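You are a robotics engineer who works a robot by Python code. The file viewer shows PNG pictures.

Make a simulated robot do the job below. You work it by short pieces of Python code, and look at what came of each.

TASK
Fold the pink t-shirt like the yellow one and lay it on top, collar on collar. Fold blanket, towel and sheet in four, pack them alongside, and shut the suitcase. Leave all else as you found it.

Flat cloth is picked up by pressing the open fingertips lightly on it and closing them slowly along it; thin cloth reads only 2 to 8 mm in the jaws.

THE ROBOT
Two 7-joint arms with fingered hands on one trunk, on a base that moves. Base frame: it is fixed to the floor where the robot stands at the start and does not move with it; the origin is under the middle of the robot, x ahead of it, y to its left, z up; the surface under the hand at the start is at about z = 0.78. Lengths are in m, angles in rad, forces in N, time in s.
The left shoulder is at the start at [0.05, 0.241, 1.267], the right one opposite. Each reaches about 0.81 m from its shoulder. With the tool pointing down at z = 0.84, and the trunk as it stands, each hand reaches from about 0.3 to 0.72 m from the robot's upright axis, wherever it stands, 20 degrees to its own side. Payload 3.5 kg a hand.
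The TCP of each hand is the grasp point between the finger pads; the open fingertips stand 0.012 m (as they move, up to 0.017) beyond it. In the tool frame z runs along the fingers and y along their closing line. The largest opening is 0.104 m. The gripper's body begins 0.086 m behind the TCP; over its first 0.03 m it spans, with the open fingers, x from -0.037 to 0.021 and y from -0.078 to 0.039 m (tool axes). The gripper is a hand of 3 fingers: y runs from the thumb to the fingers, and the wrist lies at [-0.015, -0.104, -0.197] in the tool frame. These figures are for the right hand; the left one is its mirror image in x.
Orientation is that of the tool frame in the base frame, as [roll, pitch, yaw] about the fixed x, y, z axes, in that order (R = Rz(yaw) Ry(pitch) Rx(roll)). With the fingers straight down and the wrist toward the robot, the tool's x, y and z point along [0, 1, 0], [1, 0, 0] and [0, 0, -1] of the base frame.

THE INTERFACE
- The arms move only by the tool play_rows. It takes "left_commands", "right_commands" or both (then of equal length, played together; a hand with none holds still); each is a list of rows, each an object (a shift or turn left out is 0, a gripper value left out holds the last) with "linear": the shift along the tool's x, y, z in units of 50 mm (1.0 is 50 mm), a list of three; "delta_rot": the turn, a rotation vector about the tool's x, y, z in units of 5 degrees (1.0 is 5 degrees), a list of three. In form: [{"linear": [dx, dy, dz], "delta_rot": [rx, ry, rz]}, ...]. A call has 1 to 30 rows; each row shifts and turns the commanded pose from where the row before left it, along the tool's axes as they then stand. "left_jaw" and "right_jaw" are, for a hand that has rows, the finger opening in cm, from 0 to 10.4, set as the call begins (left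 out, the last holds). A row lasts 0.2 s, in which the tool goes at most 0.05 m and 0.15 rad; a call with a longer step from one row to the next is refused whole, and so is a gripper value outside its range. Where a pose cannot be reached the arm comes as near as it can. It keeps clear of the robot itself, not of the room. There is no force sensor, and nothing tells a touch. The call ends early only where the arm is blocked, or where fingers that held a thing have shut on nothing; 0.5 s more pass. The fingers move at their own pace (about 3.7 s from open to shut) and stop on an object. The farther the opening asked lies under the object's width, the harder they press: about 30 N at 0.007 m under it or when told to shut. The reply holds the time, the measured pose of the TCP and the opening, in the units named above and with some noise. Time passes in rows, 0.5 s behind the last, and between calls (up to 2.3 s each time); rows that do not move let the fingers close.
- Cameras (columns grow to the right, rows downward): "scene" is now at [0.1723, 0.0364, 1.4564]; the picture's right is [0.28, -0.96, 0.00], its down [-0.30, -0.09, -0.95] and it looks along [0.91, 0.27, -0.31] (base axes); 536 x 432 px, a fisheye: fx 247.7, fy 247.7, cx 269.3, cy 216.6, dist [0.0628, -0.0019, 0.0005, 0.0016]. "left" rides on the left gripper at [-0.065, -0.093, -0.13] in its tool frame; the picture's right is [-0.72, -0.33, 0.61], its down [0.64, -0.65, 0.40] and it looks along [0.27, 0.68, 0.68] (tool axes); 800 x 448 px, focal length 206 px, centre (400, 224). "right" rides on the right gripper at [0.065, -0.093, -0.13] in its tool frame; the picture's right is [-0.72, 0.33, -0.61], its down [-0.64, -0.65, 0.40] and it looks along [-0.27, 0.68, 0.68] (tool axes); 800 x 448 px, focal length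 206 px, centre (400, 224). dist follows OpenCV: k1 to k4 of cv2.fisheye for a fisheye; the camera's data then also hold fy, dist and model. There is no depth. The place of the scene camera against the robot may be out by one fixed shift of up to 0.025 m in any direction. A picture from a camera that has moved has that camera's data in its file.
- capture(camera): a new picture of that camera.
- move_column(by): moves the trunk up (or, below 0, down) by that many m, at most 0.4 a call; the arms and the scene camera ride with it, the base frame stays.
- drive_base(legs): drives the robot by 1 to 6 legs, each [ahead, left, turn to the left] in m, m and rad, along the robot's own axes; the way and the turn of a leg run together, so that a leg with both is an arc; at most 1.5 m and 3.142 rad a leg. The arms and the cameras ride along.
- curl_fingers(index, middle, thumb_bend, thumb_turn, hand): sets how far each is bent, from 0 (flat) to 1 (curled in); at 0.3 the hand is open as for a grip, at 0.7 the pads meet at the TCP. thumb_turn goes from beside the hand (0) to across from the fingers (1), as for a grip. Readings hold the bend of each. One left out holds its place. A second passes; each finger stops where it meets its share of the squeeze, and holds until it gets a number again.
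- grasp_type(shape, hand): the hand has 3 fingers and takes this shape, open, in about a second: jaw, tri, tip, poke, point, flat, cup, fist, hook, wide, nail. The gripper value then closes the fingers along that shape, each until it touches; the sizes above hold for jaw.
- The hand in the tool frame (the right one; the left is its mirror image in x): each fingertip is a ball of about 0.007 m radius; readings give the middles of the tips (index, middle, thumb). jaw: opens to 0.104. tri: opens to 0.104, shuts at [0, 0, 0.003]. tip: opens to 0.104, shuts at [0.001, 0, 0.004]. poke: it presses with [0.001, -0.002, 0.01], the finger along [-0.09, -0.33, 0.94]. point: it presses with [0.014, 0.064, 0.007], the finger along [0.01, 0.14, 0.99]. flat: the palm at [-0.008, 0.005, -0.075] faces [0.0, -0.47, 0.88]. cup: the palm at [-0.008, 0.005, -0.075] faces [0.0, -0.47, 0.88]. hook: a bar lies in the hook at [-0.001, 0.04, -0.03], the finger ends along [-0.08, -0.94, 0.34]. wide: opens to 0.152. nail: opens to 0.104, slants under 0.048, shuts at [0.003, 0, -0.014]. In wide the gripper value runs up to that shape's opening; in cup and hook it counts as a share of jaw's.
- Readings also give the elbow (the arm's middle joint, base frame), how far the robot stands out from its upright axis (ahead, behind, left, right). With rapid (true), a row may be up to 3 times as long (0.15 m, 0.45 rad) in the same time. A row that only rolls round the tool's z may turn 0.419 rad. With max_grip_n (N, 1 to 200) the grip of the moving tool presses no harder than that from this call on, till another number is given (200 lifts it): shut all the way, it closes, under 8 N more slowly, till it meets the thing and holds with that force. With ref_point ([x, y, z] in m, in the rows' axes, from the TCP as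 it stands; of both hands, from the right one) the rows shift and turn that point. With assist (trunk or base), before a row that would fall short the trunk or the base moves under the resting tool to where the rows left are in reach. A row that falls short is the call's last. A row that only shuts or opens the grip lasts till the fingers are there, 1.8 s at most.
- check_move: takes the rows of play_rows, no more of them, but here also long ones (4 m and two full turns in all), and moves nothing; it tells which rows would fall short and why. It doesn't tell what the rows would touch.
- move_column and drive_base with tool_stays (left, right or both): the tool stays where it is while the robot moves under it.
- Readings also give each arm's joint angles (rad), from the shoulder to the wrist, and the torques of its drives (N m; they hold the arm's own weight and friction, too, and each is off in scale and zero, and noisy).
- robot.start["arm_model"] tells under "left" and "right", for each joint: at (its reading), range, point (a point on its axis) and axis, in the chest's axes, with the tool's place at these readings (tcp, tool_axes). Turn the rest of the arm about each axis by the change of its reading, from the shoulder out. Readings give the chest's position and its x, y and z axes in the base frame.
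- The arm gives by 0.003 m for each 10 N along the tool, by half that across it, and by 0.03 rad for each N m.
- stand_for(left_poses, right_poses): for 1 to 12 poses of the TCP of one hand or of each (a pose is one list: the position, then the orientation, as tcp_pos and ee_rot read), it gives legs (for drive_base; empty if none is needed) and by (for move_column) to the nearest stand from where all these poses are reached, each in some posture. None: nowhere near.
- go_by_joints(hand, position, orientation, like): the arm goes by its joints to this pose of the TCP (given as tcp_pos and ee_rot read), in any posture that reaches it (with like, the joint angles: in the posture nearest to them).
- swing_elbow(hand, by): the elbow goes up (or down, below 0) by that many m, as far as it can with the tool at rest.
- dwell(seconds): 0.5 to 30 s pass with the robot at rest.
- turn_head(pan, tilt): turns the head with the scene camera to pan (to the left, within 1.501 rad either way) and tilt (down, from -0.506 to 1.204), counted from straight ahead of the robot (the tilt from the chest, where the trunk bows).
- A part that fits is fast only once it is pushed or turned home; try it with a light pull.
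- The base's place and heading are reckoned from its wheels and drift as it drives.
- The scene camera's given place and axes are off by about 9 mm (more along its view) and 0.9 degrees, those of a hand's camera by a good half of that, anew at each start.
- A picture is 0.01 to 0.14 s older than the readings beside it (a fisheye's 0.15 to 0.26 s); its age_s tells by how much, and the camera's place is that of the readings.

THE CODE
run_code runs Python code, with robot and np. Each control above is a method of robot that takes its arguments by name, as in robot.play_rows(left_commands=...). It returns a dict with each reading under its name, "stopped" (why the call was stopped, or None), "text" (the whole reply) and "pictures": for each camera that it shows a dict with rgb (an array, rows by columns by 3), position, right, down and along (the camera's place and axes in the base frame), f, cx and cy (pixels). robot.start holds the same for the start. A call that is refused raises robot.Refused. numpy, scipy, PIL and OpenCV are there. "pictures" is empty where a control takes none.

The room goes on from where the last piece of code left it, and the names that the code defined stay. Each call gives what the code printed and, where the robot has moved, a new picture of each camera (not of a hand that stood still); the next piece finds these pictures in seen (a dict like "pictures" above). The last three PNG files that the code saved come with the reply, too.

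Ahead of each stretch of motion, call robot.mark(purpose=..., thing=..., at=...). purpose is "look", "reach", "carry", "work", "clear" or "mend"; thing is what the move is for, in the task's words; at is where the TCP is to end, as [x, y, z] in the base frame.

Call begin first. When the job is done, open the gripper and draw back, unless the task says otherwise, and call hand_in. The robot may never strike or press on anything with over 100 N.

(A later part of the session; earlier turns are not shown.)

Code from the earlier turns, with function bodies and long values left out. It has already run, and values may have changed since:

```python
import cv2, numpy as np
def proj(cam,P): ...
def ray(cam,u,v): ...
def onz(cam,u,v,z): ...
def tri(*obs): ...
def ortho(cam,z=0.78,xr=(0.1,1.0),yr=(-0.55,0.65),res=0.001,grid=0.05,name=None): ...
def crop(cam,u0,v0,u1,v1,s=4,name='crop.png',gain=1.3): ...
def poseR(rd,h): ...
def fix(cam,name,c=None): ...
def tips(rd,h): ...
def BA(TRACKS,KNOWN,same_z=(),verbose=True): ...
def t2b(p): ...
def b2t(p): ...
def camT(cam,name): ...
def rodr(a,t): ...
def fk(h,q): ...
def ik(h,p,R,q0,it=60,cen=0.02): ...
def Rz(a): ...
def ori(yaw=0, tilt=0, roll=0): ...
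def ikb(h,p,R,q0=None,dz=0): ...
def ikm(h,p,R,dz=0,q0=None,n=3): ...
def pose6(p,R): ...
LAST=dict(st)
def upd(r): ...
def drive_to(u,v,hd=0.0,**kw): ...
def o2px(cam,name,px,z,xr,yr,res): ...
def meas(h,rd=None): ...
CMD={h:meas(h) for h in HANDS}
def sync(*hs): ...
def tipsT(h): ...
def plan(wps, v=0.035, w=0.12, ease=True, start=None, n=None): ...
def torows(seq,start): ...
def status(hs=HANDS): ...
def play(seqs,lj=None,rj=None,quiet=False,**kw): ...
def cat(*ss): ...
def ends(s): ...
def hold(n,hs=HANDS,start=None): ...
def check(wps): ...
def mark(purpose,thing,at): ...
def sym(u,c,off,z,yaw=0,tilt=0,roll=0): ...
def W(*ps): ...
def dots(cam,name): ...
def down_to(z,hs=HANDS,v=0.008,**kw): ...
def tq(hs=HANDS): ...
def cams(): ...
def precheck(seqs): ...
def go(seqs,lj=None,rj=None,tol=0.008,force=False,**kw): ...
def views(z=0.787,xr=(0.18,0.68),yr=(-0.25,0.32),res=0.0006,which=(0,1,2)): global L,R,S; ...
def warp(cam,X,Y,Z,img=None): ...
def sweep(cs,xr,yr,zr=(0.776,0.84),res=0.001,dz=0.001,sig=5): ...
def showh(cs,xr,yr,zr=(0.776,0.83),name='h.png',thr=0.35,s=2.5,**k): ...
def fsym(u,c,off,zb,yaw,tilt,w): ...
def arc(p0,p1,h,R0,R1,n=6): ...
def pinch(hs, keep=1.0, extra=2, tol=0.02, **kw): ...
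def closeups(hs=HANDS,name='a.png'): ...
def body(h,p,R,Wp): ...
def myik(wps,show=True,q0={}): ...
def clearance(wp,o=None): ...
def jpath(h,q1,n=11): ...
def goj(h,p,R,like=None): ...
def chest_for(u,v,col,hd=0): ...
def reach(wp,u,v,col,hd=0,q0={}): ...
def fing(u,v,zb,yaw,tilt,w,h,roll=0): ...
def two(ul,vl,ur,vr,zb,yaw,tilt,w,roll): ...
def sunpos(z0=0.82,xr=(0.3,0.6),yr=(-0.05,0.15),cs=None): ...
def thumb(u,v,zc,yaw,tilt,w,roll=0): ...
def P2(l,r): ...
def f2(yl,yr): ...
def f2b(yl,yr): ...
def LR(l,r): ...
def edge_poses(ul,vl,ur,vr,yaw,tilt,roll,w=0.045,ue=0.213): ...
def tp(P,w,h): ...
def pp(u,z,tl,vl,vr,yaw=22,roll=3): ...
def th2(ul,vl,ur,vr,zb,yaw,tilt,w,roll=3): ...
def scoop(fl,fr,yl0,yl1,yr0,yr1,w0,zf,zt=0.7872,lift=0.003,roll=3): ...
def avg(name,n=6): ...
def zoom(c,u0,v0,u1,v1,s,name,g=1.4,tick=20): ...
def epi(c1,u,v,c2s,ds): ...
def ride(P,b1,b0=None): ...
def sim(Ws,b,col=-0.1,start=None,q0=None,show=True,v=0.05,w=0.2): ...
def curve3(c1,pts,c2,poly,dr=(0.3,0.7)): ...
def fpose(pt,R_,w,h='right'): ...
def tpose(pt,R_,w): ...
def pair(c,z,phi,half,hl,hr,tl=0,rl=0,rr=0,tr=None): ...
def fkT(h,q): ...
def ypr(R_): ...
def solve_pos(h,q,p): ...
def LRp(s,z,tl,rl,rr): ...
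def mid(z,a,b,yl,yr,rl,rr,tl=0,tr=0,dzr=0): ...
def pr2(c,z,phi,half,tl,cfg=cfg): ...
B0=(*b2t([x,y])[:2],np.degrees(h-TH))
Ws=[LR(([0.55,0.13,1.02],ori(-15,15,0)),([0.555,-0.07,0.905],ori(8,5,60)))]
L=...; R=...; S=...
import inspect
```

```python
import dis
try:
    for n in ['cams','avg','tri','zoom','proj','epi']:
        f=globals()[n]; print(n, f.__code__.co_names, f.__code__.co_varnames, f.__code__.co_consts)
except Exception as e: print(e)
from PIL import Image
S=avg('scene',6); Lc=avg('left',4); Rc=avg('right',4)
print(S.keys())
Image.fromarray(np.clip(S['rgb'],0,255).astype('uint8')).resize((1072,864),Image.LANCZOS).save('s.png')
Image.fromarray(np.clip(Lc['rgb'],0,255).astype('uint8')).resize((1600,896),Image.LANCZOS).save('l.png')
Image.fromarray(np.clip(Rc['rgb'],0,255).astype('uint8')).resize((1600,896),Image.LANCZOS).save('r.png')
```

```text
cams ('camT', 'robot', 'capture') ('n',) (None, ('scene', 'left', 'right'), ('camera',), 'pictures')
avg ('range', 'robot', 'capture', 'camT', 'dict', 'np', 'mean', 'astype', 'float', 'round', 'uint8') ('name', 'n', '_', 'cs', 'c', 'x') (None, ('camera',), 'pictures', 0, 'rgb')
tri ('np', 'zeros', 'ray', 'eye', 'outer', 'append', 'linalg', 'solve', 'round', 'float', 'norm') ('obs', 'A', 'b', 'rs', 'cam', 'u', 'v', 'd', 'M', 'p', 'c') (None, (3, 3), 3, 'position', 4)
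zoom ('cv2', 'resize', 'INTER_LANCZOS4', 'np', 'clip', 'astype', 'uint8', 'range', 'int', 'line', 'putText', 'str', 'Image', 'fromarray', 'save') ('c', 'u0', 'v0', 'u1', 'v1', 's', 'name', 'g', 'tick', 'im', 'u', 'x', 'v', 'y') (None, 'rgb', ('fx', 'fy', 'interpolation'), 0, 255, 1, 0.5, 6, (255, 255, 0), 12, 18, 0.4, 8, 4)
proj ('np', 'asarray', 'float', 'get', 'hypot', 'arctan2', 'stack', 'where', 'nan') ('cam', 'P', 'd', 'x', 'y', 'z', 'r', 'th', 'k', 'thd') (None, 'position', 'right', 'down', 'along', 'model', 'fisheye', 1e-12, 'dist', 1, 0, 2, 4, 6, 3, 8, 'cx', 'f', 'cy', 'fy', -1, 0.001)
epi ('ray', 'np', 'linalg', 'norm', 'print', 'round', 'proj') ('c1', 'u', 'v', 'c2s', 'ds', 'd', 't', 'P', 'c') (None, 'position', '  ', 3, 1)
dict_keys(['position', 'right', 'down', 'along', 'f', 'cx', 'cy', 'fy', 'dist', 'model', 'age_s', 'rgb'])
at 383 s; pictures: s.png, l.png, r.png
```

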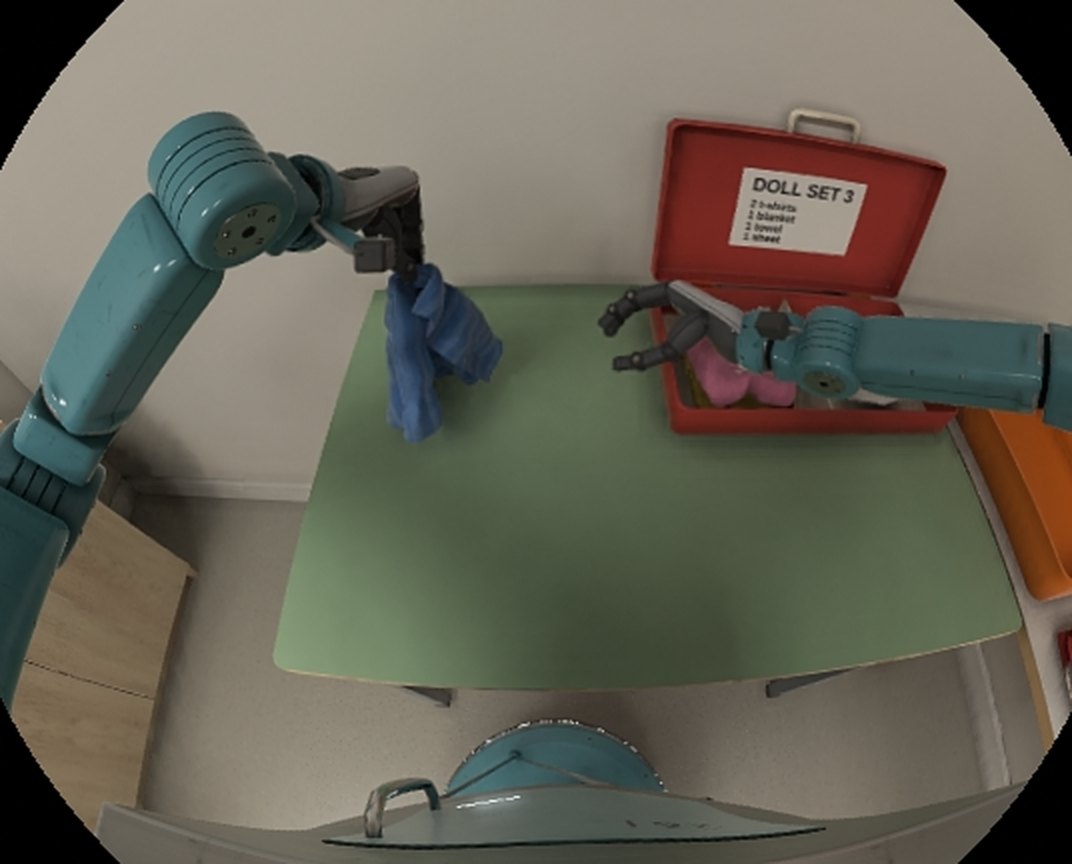

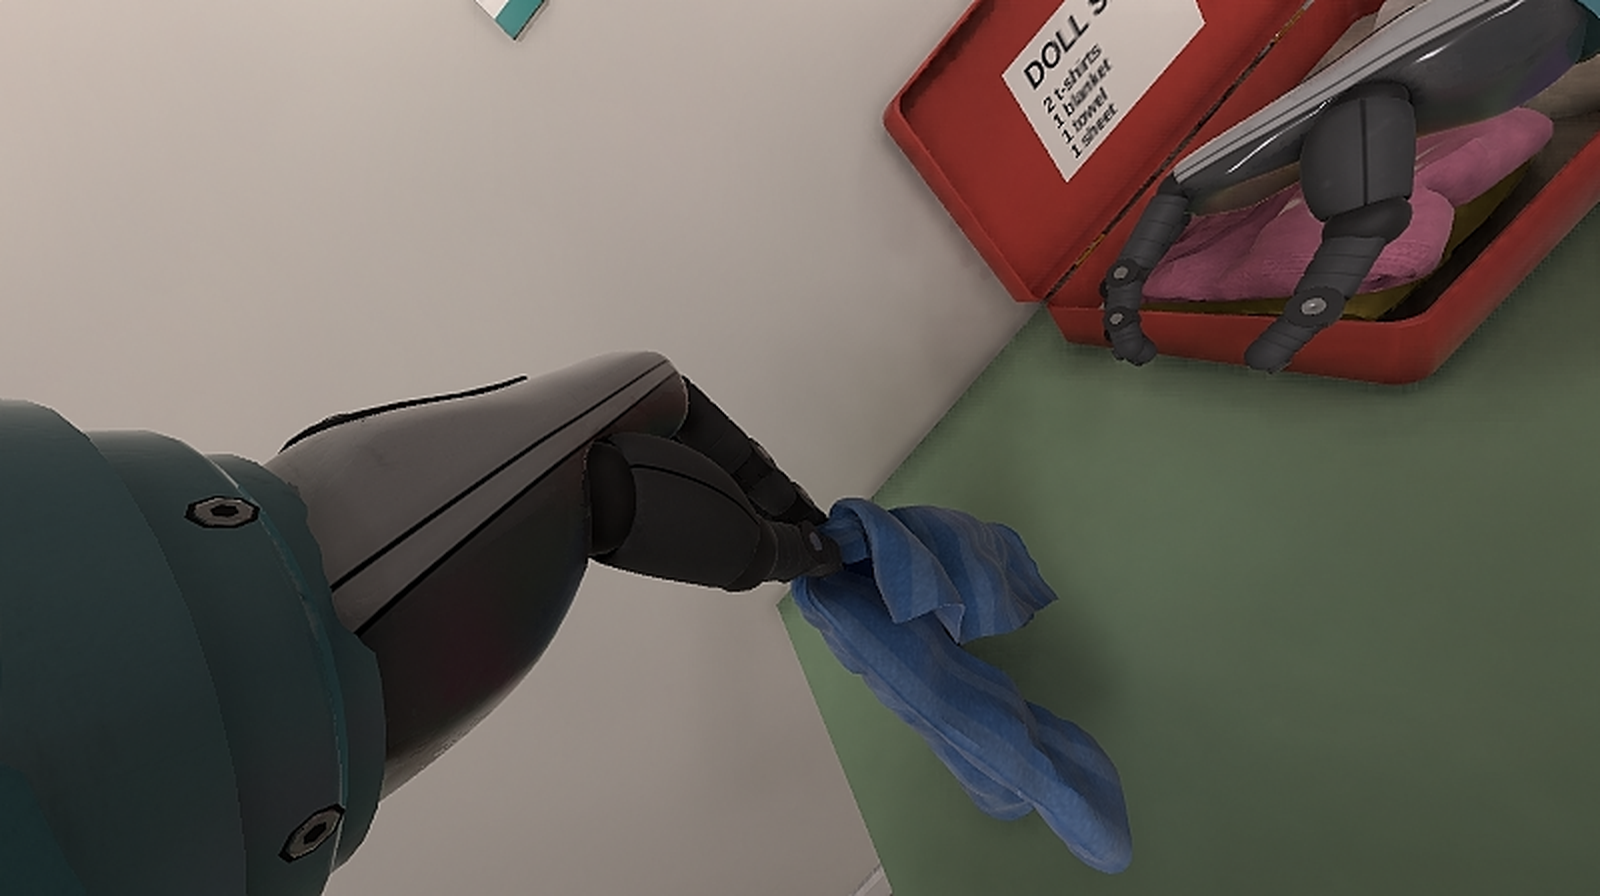

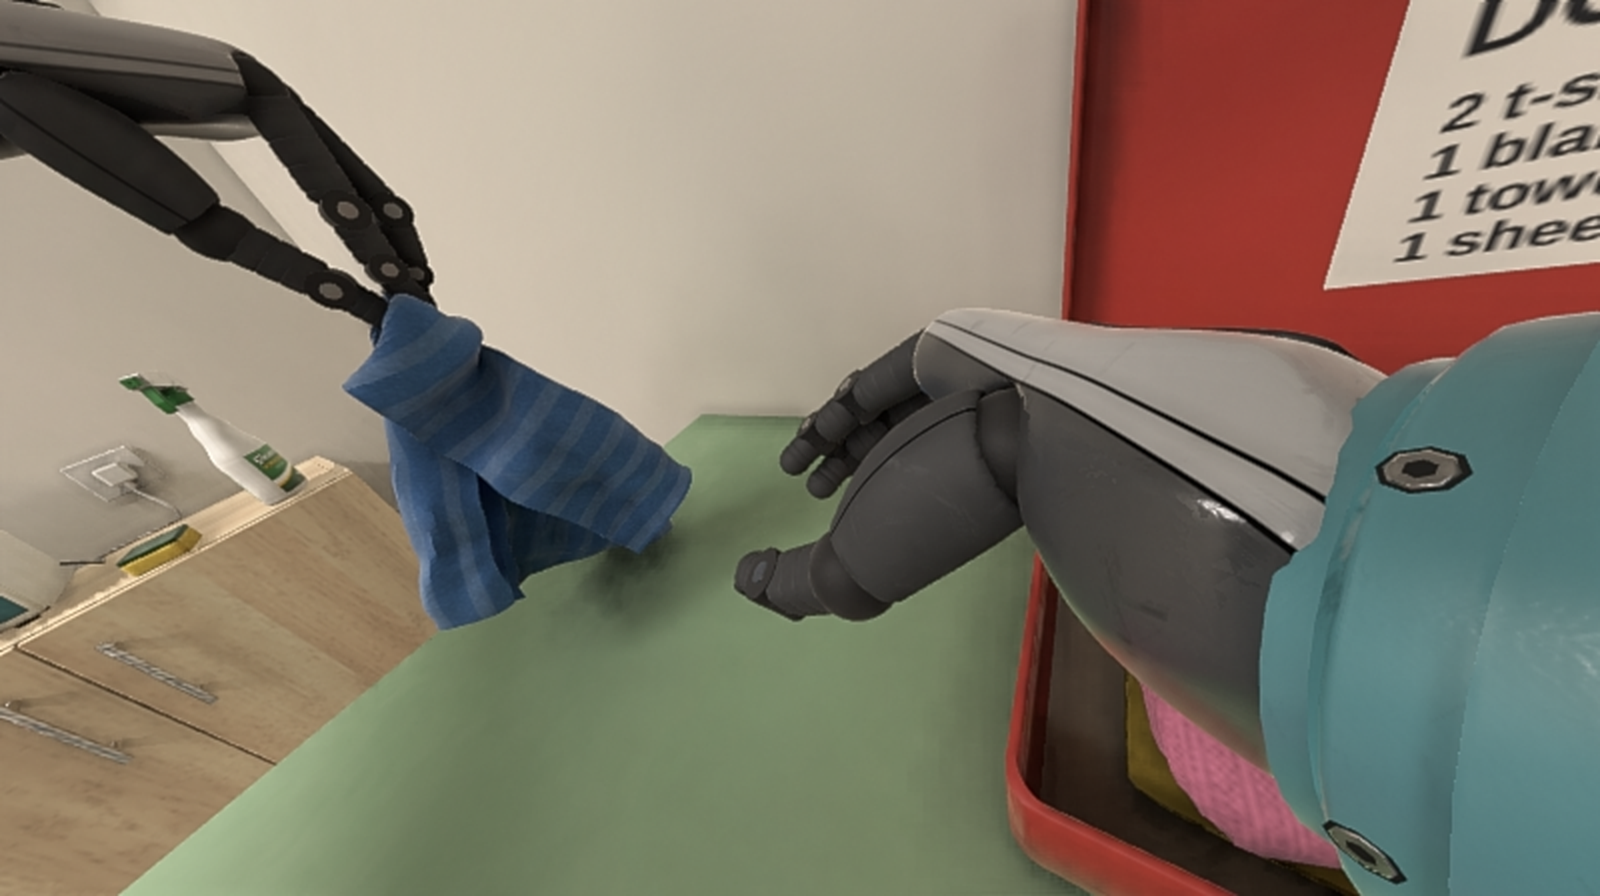

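```python
zoom(S,180,120,270,230,10,'s.png',1.9,10)
zoom(Lc,380,230,580,445,5,'l.png',1.9,20)
zoom(Rc,160,135,370,325,5.5,'r.png',1.7,20)
print(tri((S,244,190),(Rc,320,277),(Lc,528,298)))
```

```text
(array([0.55404434, 0.0773257 , 0.84019644]), [0.0019, 0.0014, 0.0006])
at 383 s; pictures: s.png, l.png, r.png
```

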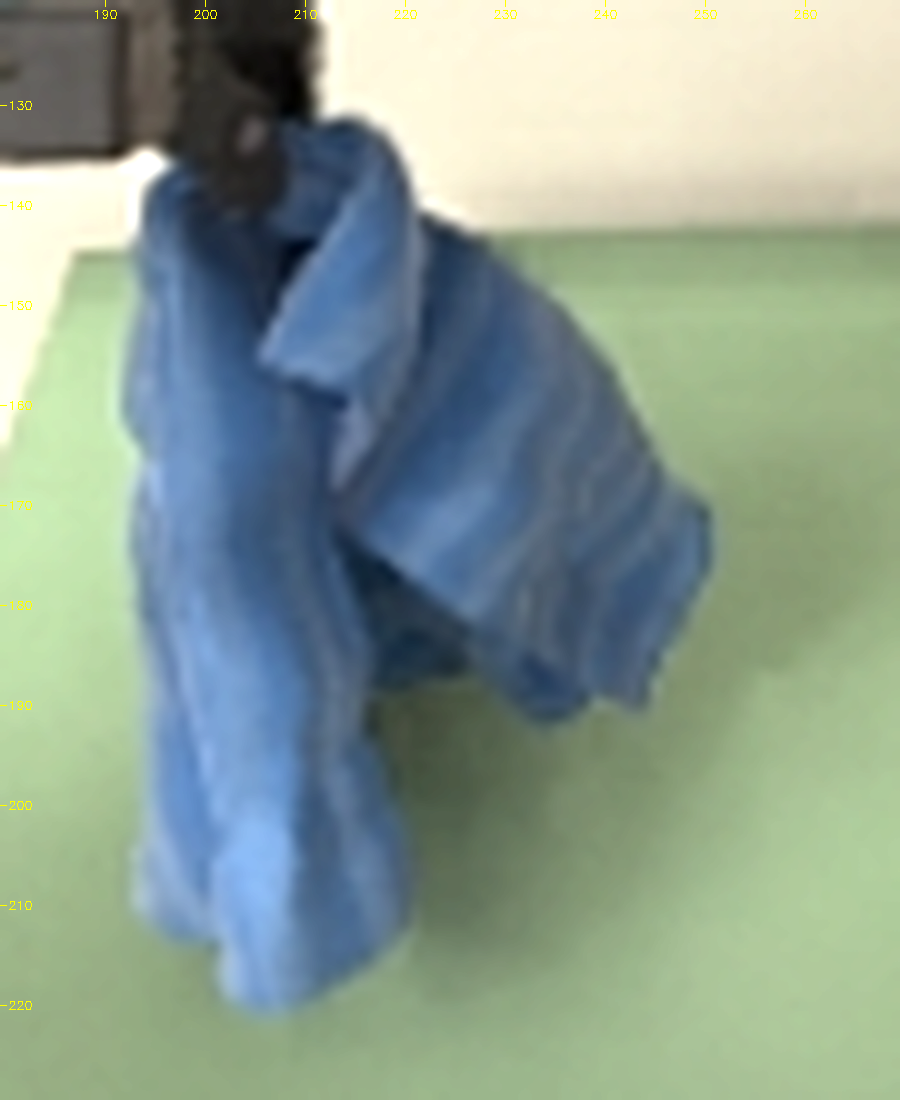

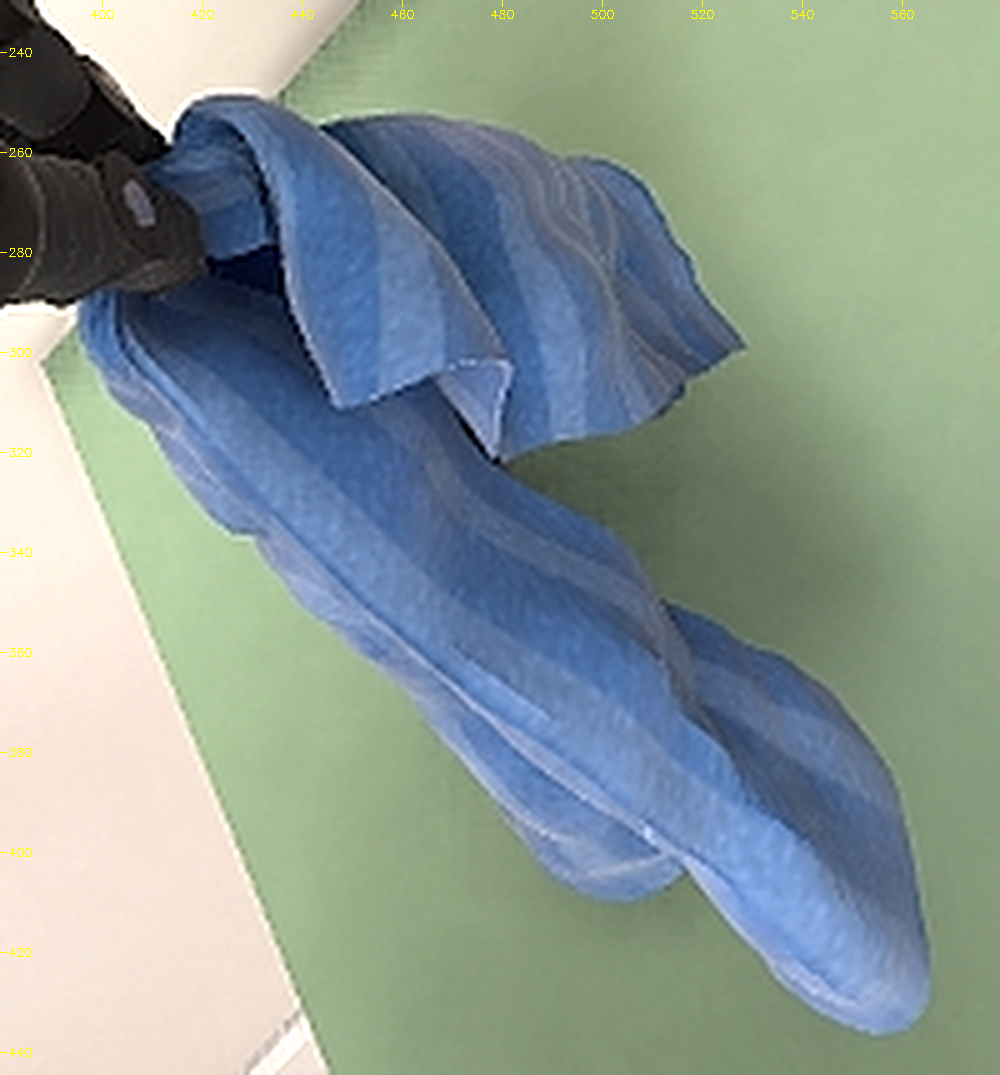

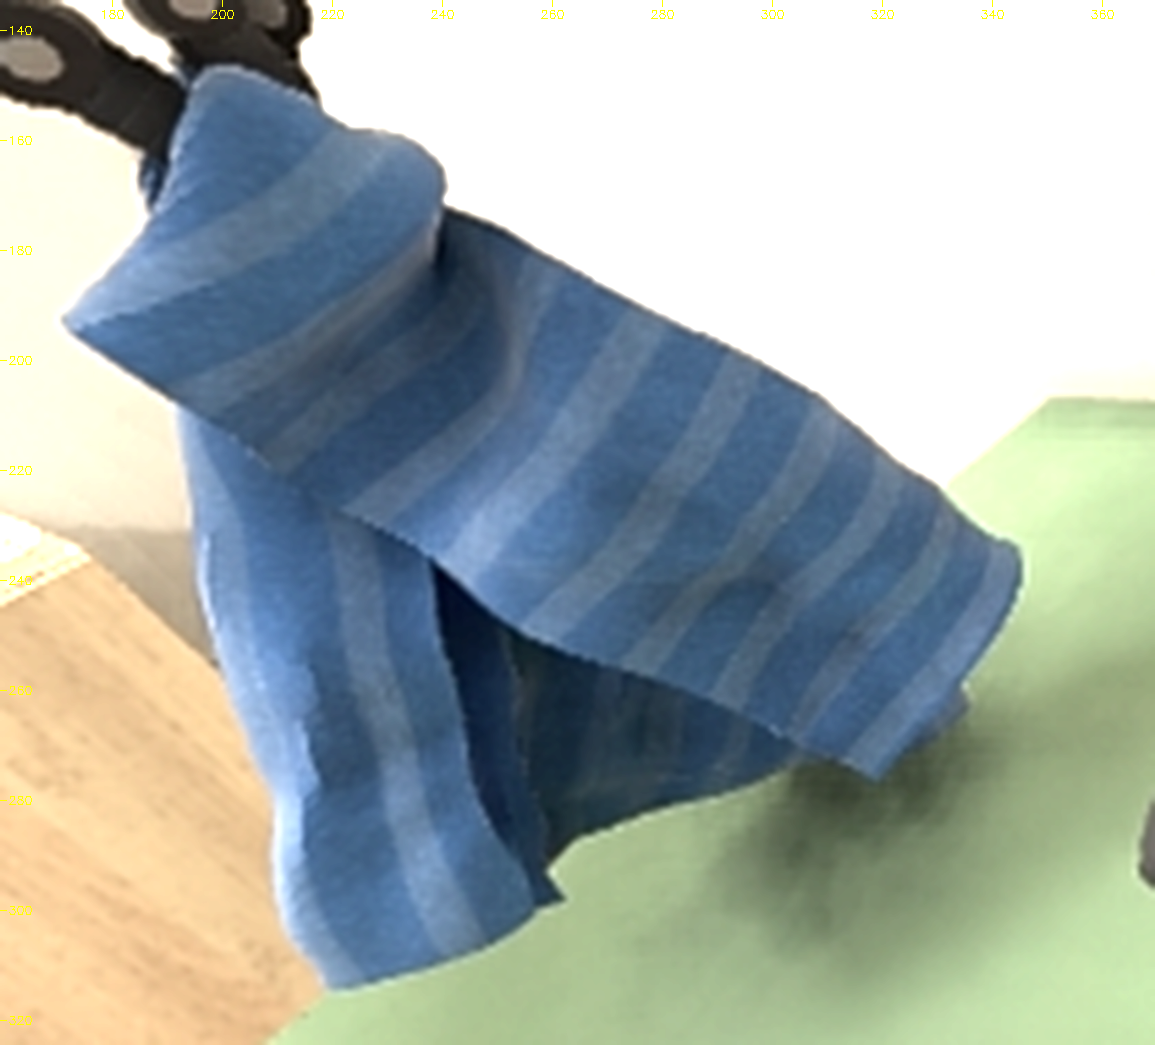

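```python
T=tri((S,243.8,190.5),(Rc,319.5,276.5),(Lc,529,299)); print('T',T)
print('bulge',tri((S,250.3,171.5),(Rc,344,235),(Lc,501,262)))
print('zig1',tri((S,205.5,155.3),(Rc,171,193),(Lc,447,311)))
print('zig3',tri((S,213,171),(Lc,479.5,322)), proj(Rc,tri((S,213,171),(Lc,479.5,322))[0]))
print('bottom-left',tri((S,206,221),(Rc,221,314),(Lc,558,436)))
# hem curve
try:
    r=curve3(Rc,[(312,273),(304,269),(290,262),(275,256),(258,250),(243,239),(225,229)],Lc,[(529,299),(517,306),(512,311),(503,315),(492,318),(479.5,322)],dr=(0.15,0.45))
    print(r)
    r=curve3(Rc,[(325,268),(332,260),(338,252),(343,244),(345,238)],Lc,[(529,299),(522,290),(518,281),(511,270),(505,263),(499,261)],dr=(0.15,0.45))
    print(r)
    r=curve3(Rc,[(325,268),(332,260),(338,252),(343,244),(345,238)],S,[(243.8,190.5),(245.5,186),(248,181),(250.3,176),(250.3,171.5)],dr=(0.15,0.45))
    print(r)
except Exception as e: print('err',e)
print('2nd lobe', tri((S,235,191.5),(Rc,335,264)), proj(Lc,tri((S,235,191.5),(Rc,335,264))[0]))
print('cams',S['position'],Lc['position'],Rc['position'])
print(tipsT('right'))
```

```text
T (array([0.55305345, 0.07769541, 0.84039458]), [0.0014, 0.0005, 0.0012])
bulge (array([0.60049899, 0.06190005, 0.86560057]), [0.0051, 0.0086, 0.0038])
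zig1 (array([0.5071045 , 0.13084503, 0.99555842]), [0.0003, 0.0013, 0.0014])
zig3 (array([0.51542778, 0.12684854, 0.94652401]), [0.0002, 0.0002]) [219.67112788 227.77696194]
bottom-left (array([0.46010422, 0.15513525, 0.85141484]), [0.0011, 0.0006, 0.0008])
(312, 273) [0.551 0.087 0.846] 0.1 [522. 303.]
(304, 269) [0.548 0.093 0.856] 0.0 [518. 306.]
(290, 262) [0.545 0.108 0.869] 0.1 [507. 313.]
(275, 256) [0.536 0.11  0.888] 0.1 [504. 314.]
(258, 250) [0.526 0.11  0.908] 0.1 [504. 315.]
(243, 239) [0.524 0.122 0.924] 0.1 [489. 319.]
(225, 229) [0.518 0.127 0.943] 0.7 [479. 321.]
[[0.55136022 0.08658633 0.84643159]
 [0.54835702 0.09289511 0.85575666]
 [0.54466372 0.10816255 0.86916627]
 [0.5357584  0.11014663 0.88814128]
 [0.52559682 0.10958575 0.90753182]
 [0.52401168 0.12153443 0.92419215]
 [0.51842179 0.12707463 0.94256698]]
(325, 268) [0.564 0.073 0.847] 0.1 [521. 288.]
(332, 260) [0.575 0.066 0.852] 0.1 [516. 277.]
(338, 252) [0.586 0.061 0.858] 0.1 [509. 268.]
(343, 244) [0.599 0.061 0.862] 0.0 [501. 262.]
(345, 238) [0.606 0.06  0.867] 4.8 [496. 257.]
[[0.5639287  0.07282084 0.84654115]
 [0.57499913 0.06589853 0.85238936]
 [0.58608791 0.06121931 0.85787687]
 [0.59852283 0.06065264 0.8618208 ]
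 [0.60566493 0.06019643 0.8669402 ]]
(325, 268) [0.565 0.074 0.845] 0.1 [246. 186.]
(332, 260) [0.576 0.069 0.851] 0.1 [248. 181.]
(338, 252) [0.587 0.063 0.857] 0.1 [250. 176.]
(343, 244) [0.6   0.064 0.86 ] 0.3 [250. 171.]
(345, 238) [0.608 0.064 0.864] 3.8 [250. 168.]
[[0.56459715 0.07436831 0.84546481]
 [0.57631587 0.0685664  0.85054581]
 [0.58712794 0.06309842 0.85659731]
 [0.6003358  0.06362166 0.85984644]
 [0.60828412 0.06426371 0.86432351]]
2nd lobe (array([0.59137543, 0.10860445, 0.80706816]), [0.008, 0.008]) [499.85802123 305.63899757]
cams [0.1647397  0.00576209 1.28681958] [0.41270485 0.09993857 1.12146028] [ 0.46232382 -0.16239479  1.0101445 ]
[[ 0.58059006 -0.06028873  0.91126613]
 [ 0.58369514 -0.06939378  0.89580305]
 [ 0.52701239 -0.07164118  0.902237  ]]
at 383 s; pictures: none, as the robot has not moved
```

```python
Lc=avg('left',10); Rc=avg('right',10); S=avg('scene',10)
zoom(Lc,390,240,495,330,10,'l.png',2.3,10)
zoom(Rc,165,130,265,235,10,'r.png',1.8,10)
zoom(S,190,122,232,178,18,'s.png',2.0,5)
print(tipsT('left'))
```

```text
[[0.55555703 0.1268969  1.01769282]
 [0.55599046 0.13921098 1.01545101]
 [0.54381657 0.13205859 1.01325566]]
at 383 s; pictures: l.png, r.png, s.png
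```

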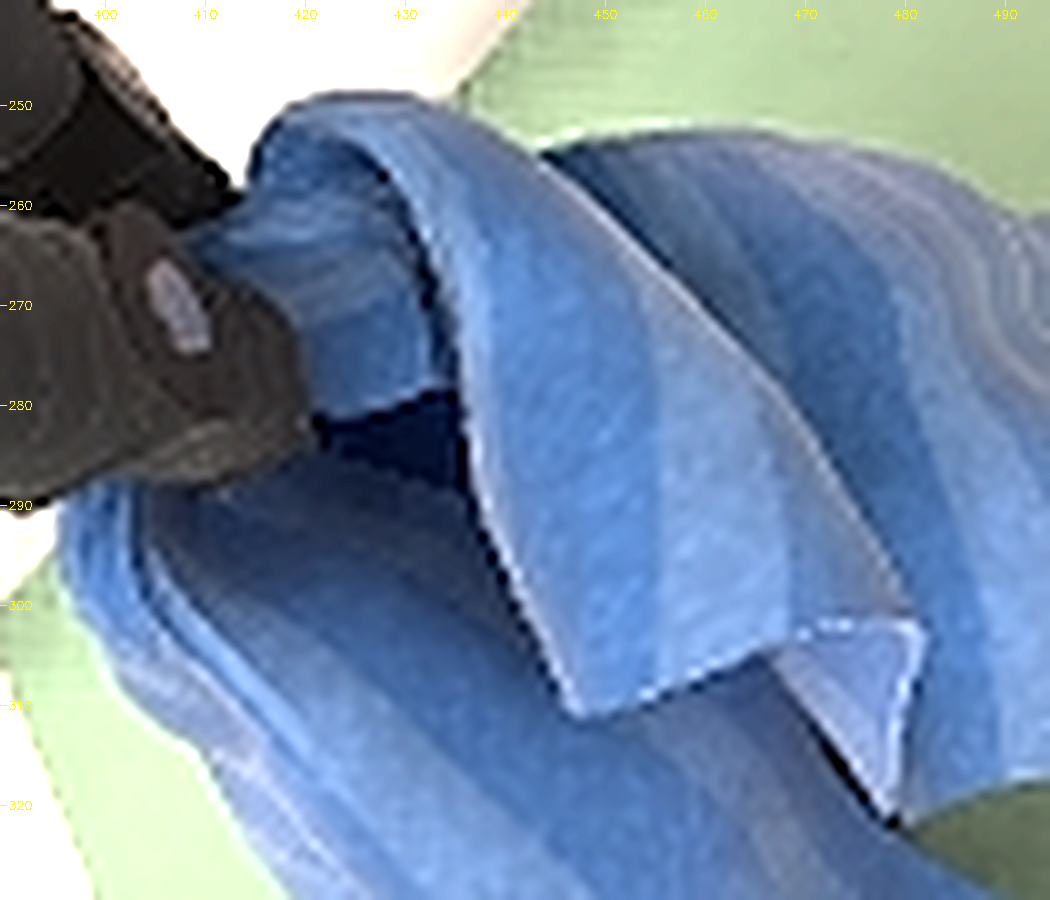

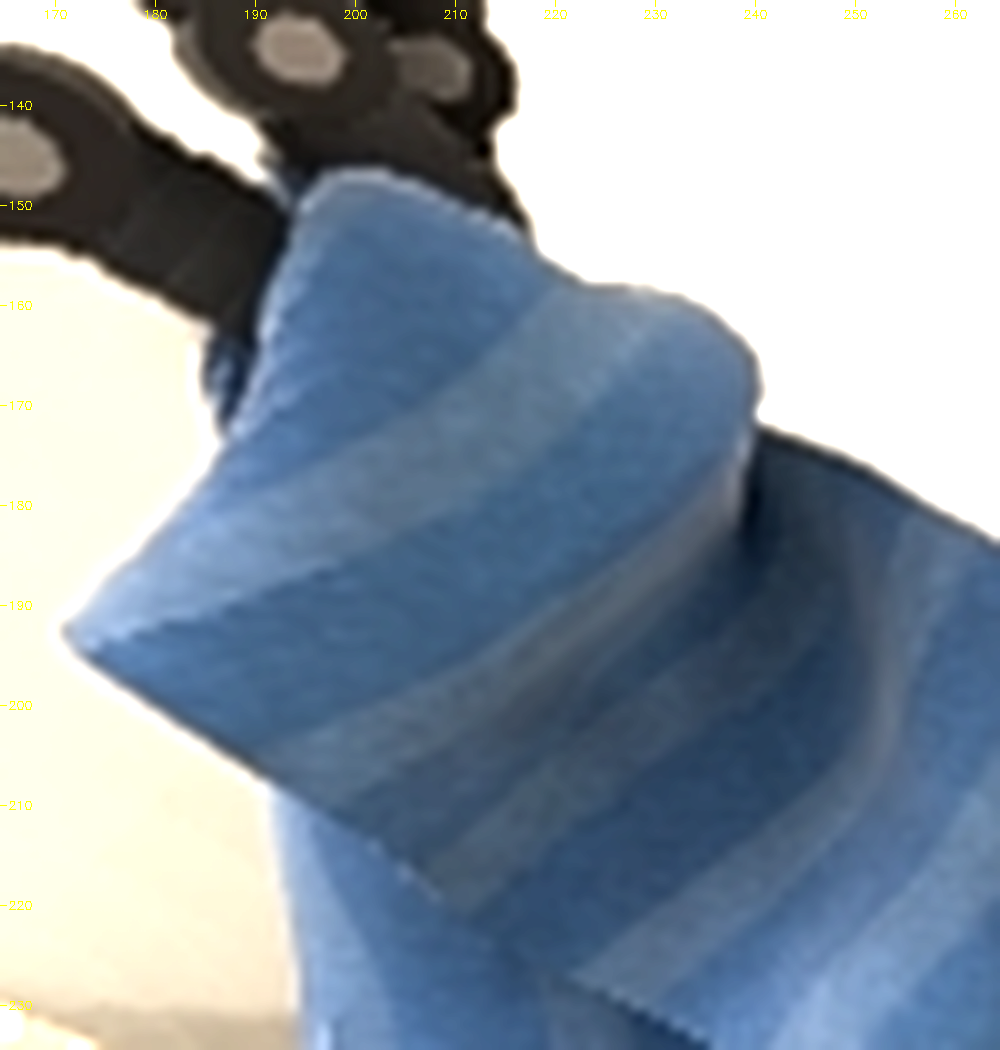

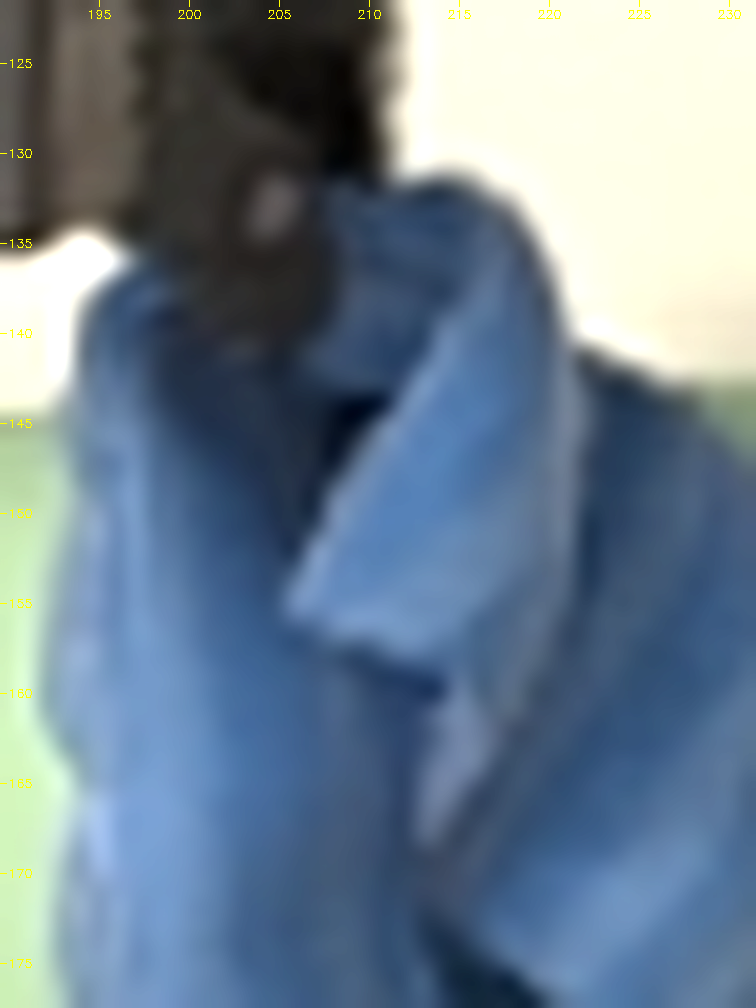

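```python
r=curve3(Lc,[(418,252),(424,252),(430,258),(434,270),(437,285),(442,300),(447,311)],S,[(207,132),(211,132),(215,131),(217,134),(214,141),(209,149),(205.5,155.5)],dr=(0.13,0.25))
print('inner edge',tri((Lc,421,281),(S,207,142)),tri((Lc,433,278),(S,212,143.5)))
print('zig2',tri((Lc,481.5,302),(S,217.5,162)),tri((Lc,465,304),(S,214,159)))
r=curve3(Lc,[(403,288),(405,298),(420,315),(440,337),(470,365),(500,390),(515,400),(535,420),(550,430)],S,[(197,138),(196.5,150),(196,170),(198,185),(201,200),(202,215),(204,220)],dr=(0.13,0.35))
names=[k for k,v in globals().items() if isinstance(v,dict) and ('rgb' in v or any(isinstance(x,dict) and 'rgb' in x for x in v.values()))]
print(names)
names=[k for k,v in globals().items() if isinstance(v,(list,tuple)) and len(v)>0 and isinstance(v[0],dict) and 'rgb' in v[0]]
print(names)
import os,time
print(sorted([(round(time.time()-os.path.getmtime(f)),f) for f in os.listdir('.') if f.endswith('.png')]))
```

```text
(418, 252) [0.543 0.114 1.023] 0.0 [214. 131.]
(424, 252) [0.542 0.111 1.019] 0.0 [216. 133.]
(430, 258) [0.536 0.112 1.016] 0.0 [216. 136.]
(434, 270) [0.534 0.117 1.006] 0.1 [214. 141.]
(437, 285) [0.531 0.125 0.997] 0.0 [211. 147.]
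(442, 300) [0.522 0.13  0.992] 0.1 [207. 152.]
(447, 311) [0.512 0.132 0.991] 0.1 [206. 155.]
inner edge (array([0.54670834, 0.13398318, 0.99631899]), [0.0009, 0.0009]) (array([0.5381148 , 0.12313223, 0.99767043]), [0.0002, 0.0002])
zig2 (array([0.50483371, 0.1105794 , 0.97951479]), [0.0002, 0.0002]) (array([0.51547359, 0.12009733, 0.97746302]), [0.001, 0.001])
(403, 288) [0.532 0.142 1.02 ] 2.7 [199. 137.]
(405, 298) [0.506 0.137 1.036] 0.0 [197. 138.]
(420, 315) [0.497 0.138 1.026] 0.0 [197. 146.]
(440, 337) [0.486 0.139 1.016] 0.1 [196. 155.]
(470, 365) [0.545 0.184 0.852] 0.0 [199. 191.]
(500, 390) [0.502 0.168 0.87 ] 0.0 [201. 201.]
(515, 400) [0.48  0.155 0.899] 1.0 [202. 200.]
(535, 420) [0.482 0.169 0.826] 0.0 [204. 219.]
(550, 430) [0.466 0.159 0.846] 0.8 [205. 220.]
['seen', 'S0', 'L0', 'R0', 'L1', 'R1', 'cam', 'R', 'c', 'S2', 'L2', 'R2', 'L3', 'R3', 'Lg', 'S', 'L', 'Sx', 'S0T', 'Lc', 'Rc']
[]
[(77, 'l.png'), (77, 'r.png'), (77, 's.png'), (1258, 'a.png'), (1298, 'b.png'), (1738, 'c.png'), (8109, 'crop.png')]
at 383 s; pictures: none, as the robot has not moved
```

View /tmp/a.png

```text
The path /tmp/a.png does not exist. Please provide a valid path.
```

```python
print(os.getcwd())
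for n in 'abc':
    im=Image.open(n+'.png'); print(im.size); im.save(n+'_old.png')
```

```text
/workdir/runs/start0
(945, 770)
(800, 880)
(1000, 600)
at 383 s; pictures: a_old.png, b_old.png, c_old.png
```

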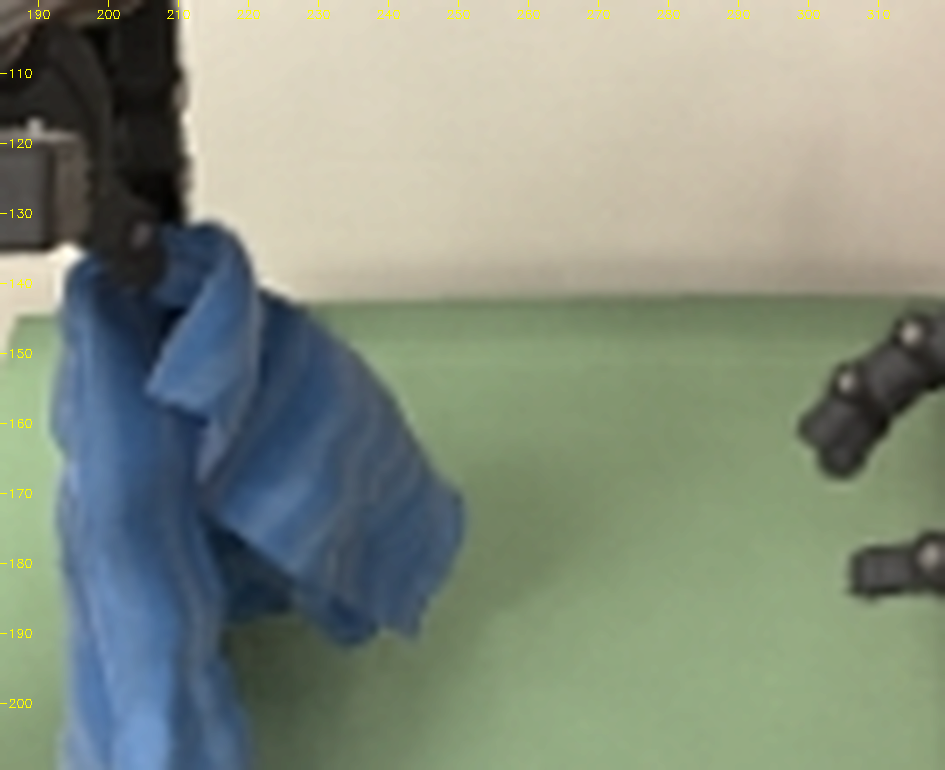

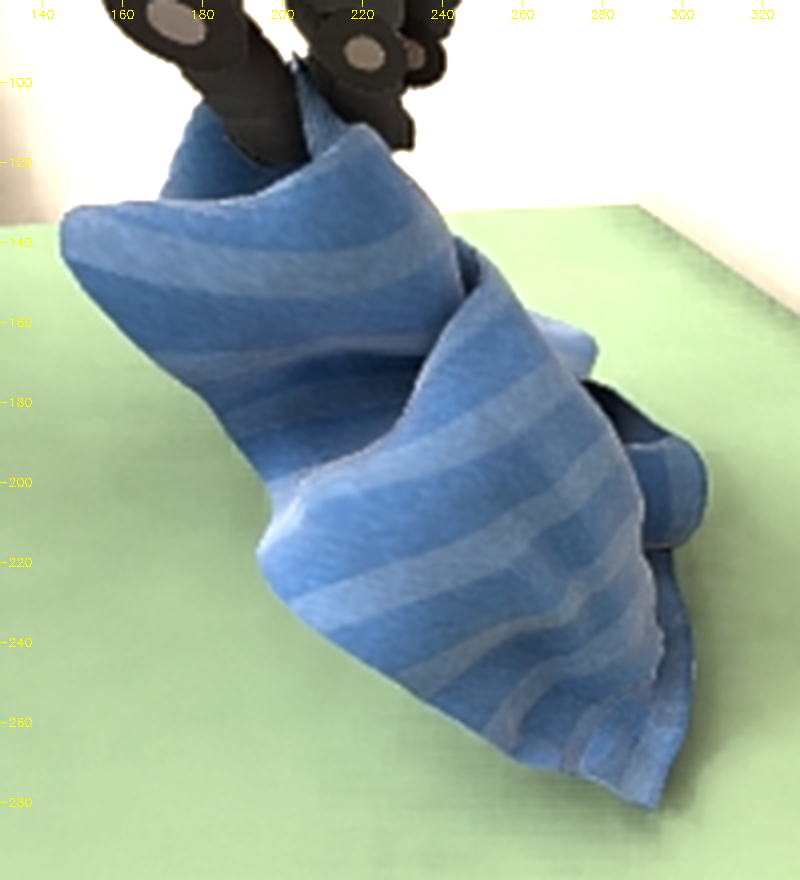

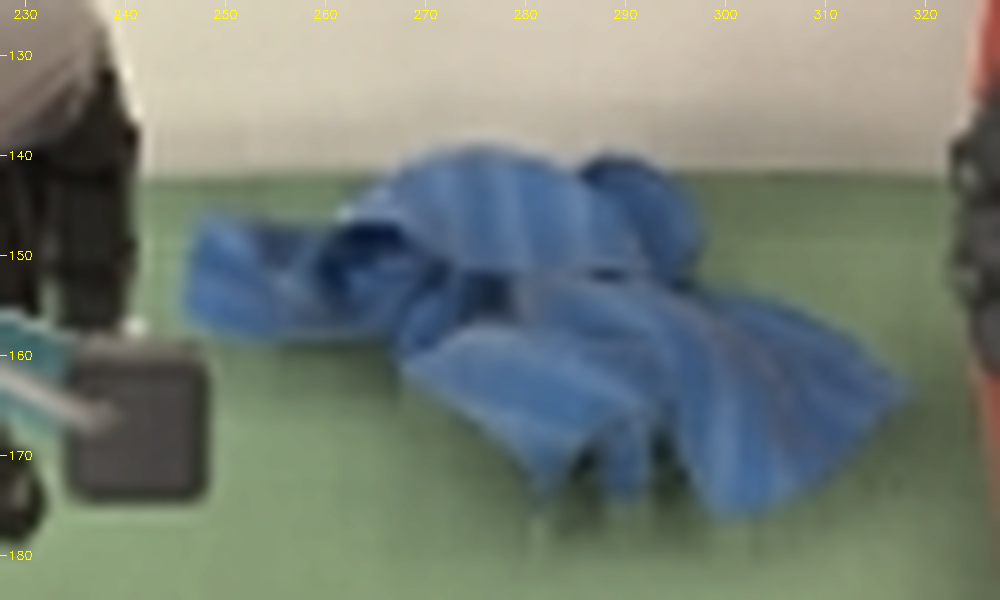

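```python
np.set_printoptions(precision=3,suppress=True)
print(ori(0,0,0)); print(ori(0,20,0)); print(ori(0,0,60)); print(ori(0,20,60))
print(CMD)
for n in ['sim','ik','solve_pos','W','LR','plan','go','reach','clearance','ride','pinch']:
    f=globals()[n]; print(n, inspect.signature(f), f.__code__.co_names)
am=robot.start['arm_model']
for h in ('left','right'):
    print(h,[ (np.round(j['range'],2).tolist()) for j in (am[h]['joints'] if 'joints' in am[h] else [])] , am[h].keys())
print({k:(v if k not in('pictures','text') else '') for k,v in LAST.items()})
```

```text
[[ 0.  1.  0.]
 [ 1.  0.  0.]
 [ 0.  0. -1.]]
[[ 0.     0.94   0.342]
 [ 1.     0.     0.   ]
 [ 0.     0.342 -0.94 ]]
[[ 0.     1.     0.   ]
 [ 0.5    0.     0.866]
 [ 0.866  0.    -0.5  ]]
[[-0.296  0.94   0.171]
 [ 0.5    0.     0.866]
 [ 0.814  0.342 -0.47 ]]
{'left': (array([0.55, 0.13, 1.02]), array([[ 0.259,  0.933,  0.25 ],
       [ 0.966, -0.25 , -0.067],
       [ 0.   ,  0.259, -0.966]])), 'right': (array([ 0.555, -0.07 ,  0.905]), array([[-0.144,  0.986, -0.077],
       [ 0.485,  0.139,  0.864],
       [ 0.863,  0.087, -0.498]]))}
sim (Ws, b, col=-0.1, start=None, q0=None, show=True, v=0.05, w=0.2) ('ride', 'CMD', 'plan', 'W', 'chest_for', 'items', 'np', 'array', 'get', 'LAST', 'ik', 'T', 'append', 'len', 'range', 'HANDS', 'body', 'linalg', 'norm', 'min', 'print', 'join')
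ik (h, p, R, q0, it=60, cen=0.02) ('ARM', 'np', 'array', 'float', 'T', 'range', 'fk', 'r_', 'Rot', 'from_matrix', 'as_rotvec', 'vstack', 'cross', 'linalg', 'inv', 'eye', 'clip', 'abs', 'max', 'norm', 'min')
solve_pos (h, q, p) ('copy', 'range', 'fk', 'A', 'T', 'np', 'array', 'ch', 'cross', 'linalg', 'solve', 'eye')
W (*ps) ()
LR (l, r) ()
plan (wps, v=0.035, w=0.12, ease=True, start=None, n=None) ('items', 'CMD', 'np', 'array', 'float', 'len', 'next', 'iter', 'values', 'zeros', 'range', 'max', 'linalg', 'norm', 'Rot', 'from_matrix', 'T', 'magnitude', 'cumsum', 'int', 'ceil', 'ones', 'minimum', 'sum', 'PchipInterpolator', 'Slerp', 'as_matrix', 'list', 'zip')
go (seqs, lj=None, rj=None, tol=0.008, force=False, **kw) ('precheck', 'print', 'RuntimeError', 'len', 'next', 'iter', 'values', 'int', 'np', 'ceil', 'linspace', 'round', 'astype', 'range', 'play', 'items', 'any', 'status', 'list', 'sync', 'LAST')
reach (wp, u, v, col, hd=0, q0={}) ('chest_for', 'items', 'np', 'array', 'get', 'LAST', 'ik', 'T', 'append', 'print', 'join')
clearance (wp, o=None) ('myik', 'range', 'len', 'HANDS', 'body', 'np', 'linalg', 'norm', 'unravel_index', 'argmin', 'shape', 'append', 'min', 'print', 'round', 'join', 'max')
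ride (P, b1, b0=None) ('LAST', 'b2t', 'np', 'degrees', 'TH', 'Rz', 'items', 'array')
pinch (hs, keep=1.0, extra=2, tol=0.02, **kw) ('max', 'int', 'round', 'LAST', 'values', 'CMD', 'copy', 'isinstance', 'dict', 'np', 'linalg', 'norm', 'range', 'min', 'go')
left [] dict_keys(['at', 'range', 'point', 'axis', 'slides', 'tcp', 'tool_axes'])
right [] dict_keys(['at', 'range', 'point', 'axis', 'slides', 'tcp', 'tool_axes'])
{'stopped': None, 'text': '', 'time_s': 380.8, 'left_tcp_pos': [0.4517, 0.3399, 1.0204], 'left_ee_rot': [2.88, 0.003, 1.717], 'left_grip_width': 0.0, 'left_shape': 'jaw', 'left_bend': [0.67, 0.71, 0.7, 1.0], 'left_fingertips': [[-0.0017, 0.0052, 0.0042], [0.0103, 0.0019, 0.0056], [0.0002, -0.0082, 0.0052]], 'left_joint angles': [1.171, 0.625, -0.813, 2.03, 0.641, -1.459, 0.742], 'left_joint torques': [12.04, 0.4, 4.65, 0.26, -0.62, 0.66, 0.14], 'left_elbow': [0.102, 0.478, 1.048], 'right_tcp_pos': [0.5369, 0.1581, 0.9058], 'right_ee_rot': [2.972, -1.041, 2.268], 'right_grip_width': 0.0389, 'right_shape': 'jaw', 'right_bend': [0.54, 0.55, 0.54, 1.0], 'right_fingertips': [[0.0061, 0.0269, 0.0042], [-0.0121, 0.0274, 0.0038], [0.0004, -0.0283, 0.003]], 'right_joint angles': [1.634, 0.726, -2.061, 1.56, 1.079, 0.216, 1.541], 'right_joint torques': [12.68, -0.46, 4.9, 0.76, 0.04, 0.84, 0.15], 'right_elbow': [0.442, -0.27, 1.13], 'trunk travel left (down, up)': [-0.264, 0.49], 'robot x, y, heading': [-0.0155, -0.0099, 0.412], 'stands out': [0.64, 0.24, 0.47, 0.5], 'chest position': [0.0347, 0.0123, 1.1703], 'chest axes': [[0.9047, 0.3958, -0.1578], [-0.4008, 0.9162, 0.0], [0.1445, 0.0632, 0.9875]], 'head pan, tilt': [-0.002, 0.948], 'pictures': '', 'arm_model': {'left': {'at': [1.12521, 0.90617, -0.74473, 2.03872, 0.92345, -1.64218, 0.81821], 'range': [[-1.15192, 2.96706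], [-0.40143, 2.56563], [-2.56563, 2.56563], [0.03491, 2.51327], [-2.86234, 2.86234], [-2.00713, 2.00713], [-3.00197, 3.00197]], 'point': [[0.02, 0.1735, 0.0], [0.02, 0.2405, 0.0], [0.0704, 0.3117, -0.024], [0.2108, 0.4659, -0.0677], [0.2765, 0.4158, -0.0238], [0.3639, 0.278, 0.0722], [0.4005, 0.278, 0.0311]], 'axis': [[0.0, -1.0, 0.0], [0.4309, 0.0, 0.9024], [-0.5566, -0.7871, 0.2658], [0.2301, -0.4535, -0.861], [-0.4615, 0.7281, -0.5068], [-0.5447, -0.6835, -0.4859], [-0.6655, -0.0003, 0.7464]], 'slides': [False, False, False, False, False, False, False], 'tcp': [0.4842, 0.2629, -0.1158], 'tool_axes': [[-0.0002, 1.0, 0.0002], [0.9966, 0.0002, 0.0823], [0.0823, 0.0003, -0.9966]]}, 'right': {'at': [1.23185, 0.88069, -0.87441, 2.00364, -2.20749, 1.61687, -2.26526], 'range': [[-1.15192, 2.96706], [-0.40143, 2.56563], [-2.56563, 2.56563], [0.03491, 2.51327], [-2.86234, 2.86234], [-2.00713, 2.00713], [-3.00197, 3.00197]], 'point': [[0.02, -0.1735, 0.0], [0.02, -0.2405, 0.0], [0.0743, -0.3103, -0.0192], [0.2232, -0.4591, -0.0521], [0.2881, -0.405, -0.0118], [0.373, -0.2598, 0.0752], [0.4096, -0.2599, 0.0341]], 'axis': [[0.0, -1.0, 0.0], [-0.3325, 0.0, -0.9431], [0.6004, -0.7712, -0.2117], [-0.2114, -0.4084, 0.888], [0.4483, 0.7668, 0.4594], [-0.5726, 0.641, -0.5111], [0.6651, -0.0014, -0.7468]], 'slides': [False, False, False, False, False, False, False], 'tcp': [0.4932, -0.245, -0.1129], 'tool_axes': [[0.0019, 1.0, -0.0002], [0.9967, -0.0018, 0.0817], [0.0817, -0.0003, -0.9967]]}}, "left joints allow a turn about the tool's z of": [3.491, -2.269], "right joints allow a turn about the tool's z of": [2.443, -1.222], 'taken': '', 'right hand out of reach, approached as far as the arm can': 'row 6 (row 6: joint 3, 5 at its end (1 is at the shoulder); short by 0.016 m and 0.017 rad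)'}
at 383 s; pictures: none, as the robot has not moved
```

```python
def Rzd(a): 
    a=np.radians(a); return np.array([[np.cos(a),-np.sin(a),0],[np.sin(a),np.cos(a),0],[0,0,1]])
Trel=np.array([0.553,0.0777,0.8404])-CMD['left'][0]
for (u,v,z,yl) in [(0.50,0.16,1.12,60),(0.50,0.16,1.12,75),(0.48,0.22,1.12,75),(0.46,0.20,1.10,75),(0.46,0.20,1.10,90),(0.52,0.10,1.12,75)]:
    Lp=(np.array([u,v,z]),ori(yl,3,0))
    Tn=Lp[0]+Rzd(yl+15)@Trel
    yr=max(-35,(-25+yl+15)-90+8)
    Rr=ori(yr,5,92)
    pre=(Tn-0.07*Rr[:,2],Rr); g=(Tn+0.012*Rr[:,2]+np.array([0,0,0.018]),Rr)
    print((u,v,z,yl),'T',Tn,'yr',yr)
    o=sim([{'left':Lp,'right':pre},{'left':Lp,'right':g}],B0) if False else None
    try:
        o=sim([LR(Lp,pre),LR(Lp,g)],B0)
    except Exception as e: print('err',e)
print(B0)
```

```text
(0.5, 0.16, 1.12, 60) T [0.551 0.149 0.94 ] yr -32
   l 33 32 33 34 34 34 34 34 34
   r 82 73 68 66 50 31 12  2 17
   c 19 20 20 20 19 18 17 14 13
(0.5, 0.16, 1.12, 75) T [0.552 0.163 0.94 ] yr -17
   l 33 31 33 34 34 34 34 31 29 29
   r 73 85 82 80 80 67 52 37 25 12
   c 20 21 21 21 21 20 18 17 15 13
(0.48, 0.22, 1.12, 75) T [0.532 0.223 0.94 ] yr -17
   l 33 31 33 34 34 34 34 30 29 29
   r 85 80 76 75 70 53 37 22 10 --
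   c 20 21 22 22 21 20 18 17 15 13
(0.46, 0.2, 1.1, 75) T [0.512 0.203 0.92 ] yr -17
   l 33 31 33 34 34 34 34 32 31 31
   r 83 75 71 69 71 59 43 29 16 --
   c 20 21 21 21 20 19 18 17 15 13
(0.46, 0.2, 1.1, 90) T [0.51  0.216 0.92 ] yr -2
   l 33 31 32 34 34 34 34 34 30 25 24 24
   r 61 73 86 85 85 87 85 75 66 58 44 28
   c 20 21 22 22 21 21 20 19 18 16 15 13
(0.52, 0.1, 1.12, 75) T [0.572 0.103 0.94 ] yr -17
   l 33 31 34 34 34 34 34 28 26 26
   r 68 89 88 87 86 80 67 54 40 27
   c 19 19 20 20 19 19 18 17 15 13
(np.float64(-0.018158200786998684), np.float64(-0.00307404362022408), np.float64(-0.04413884061008262))
at 383 s; pictures: none, as the robot has not moved
```

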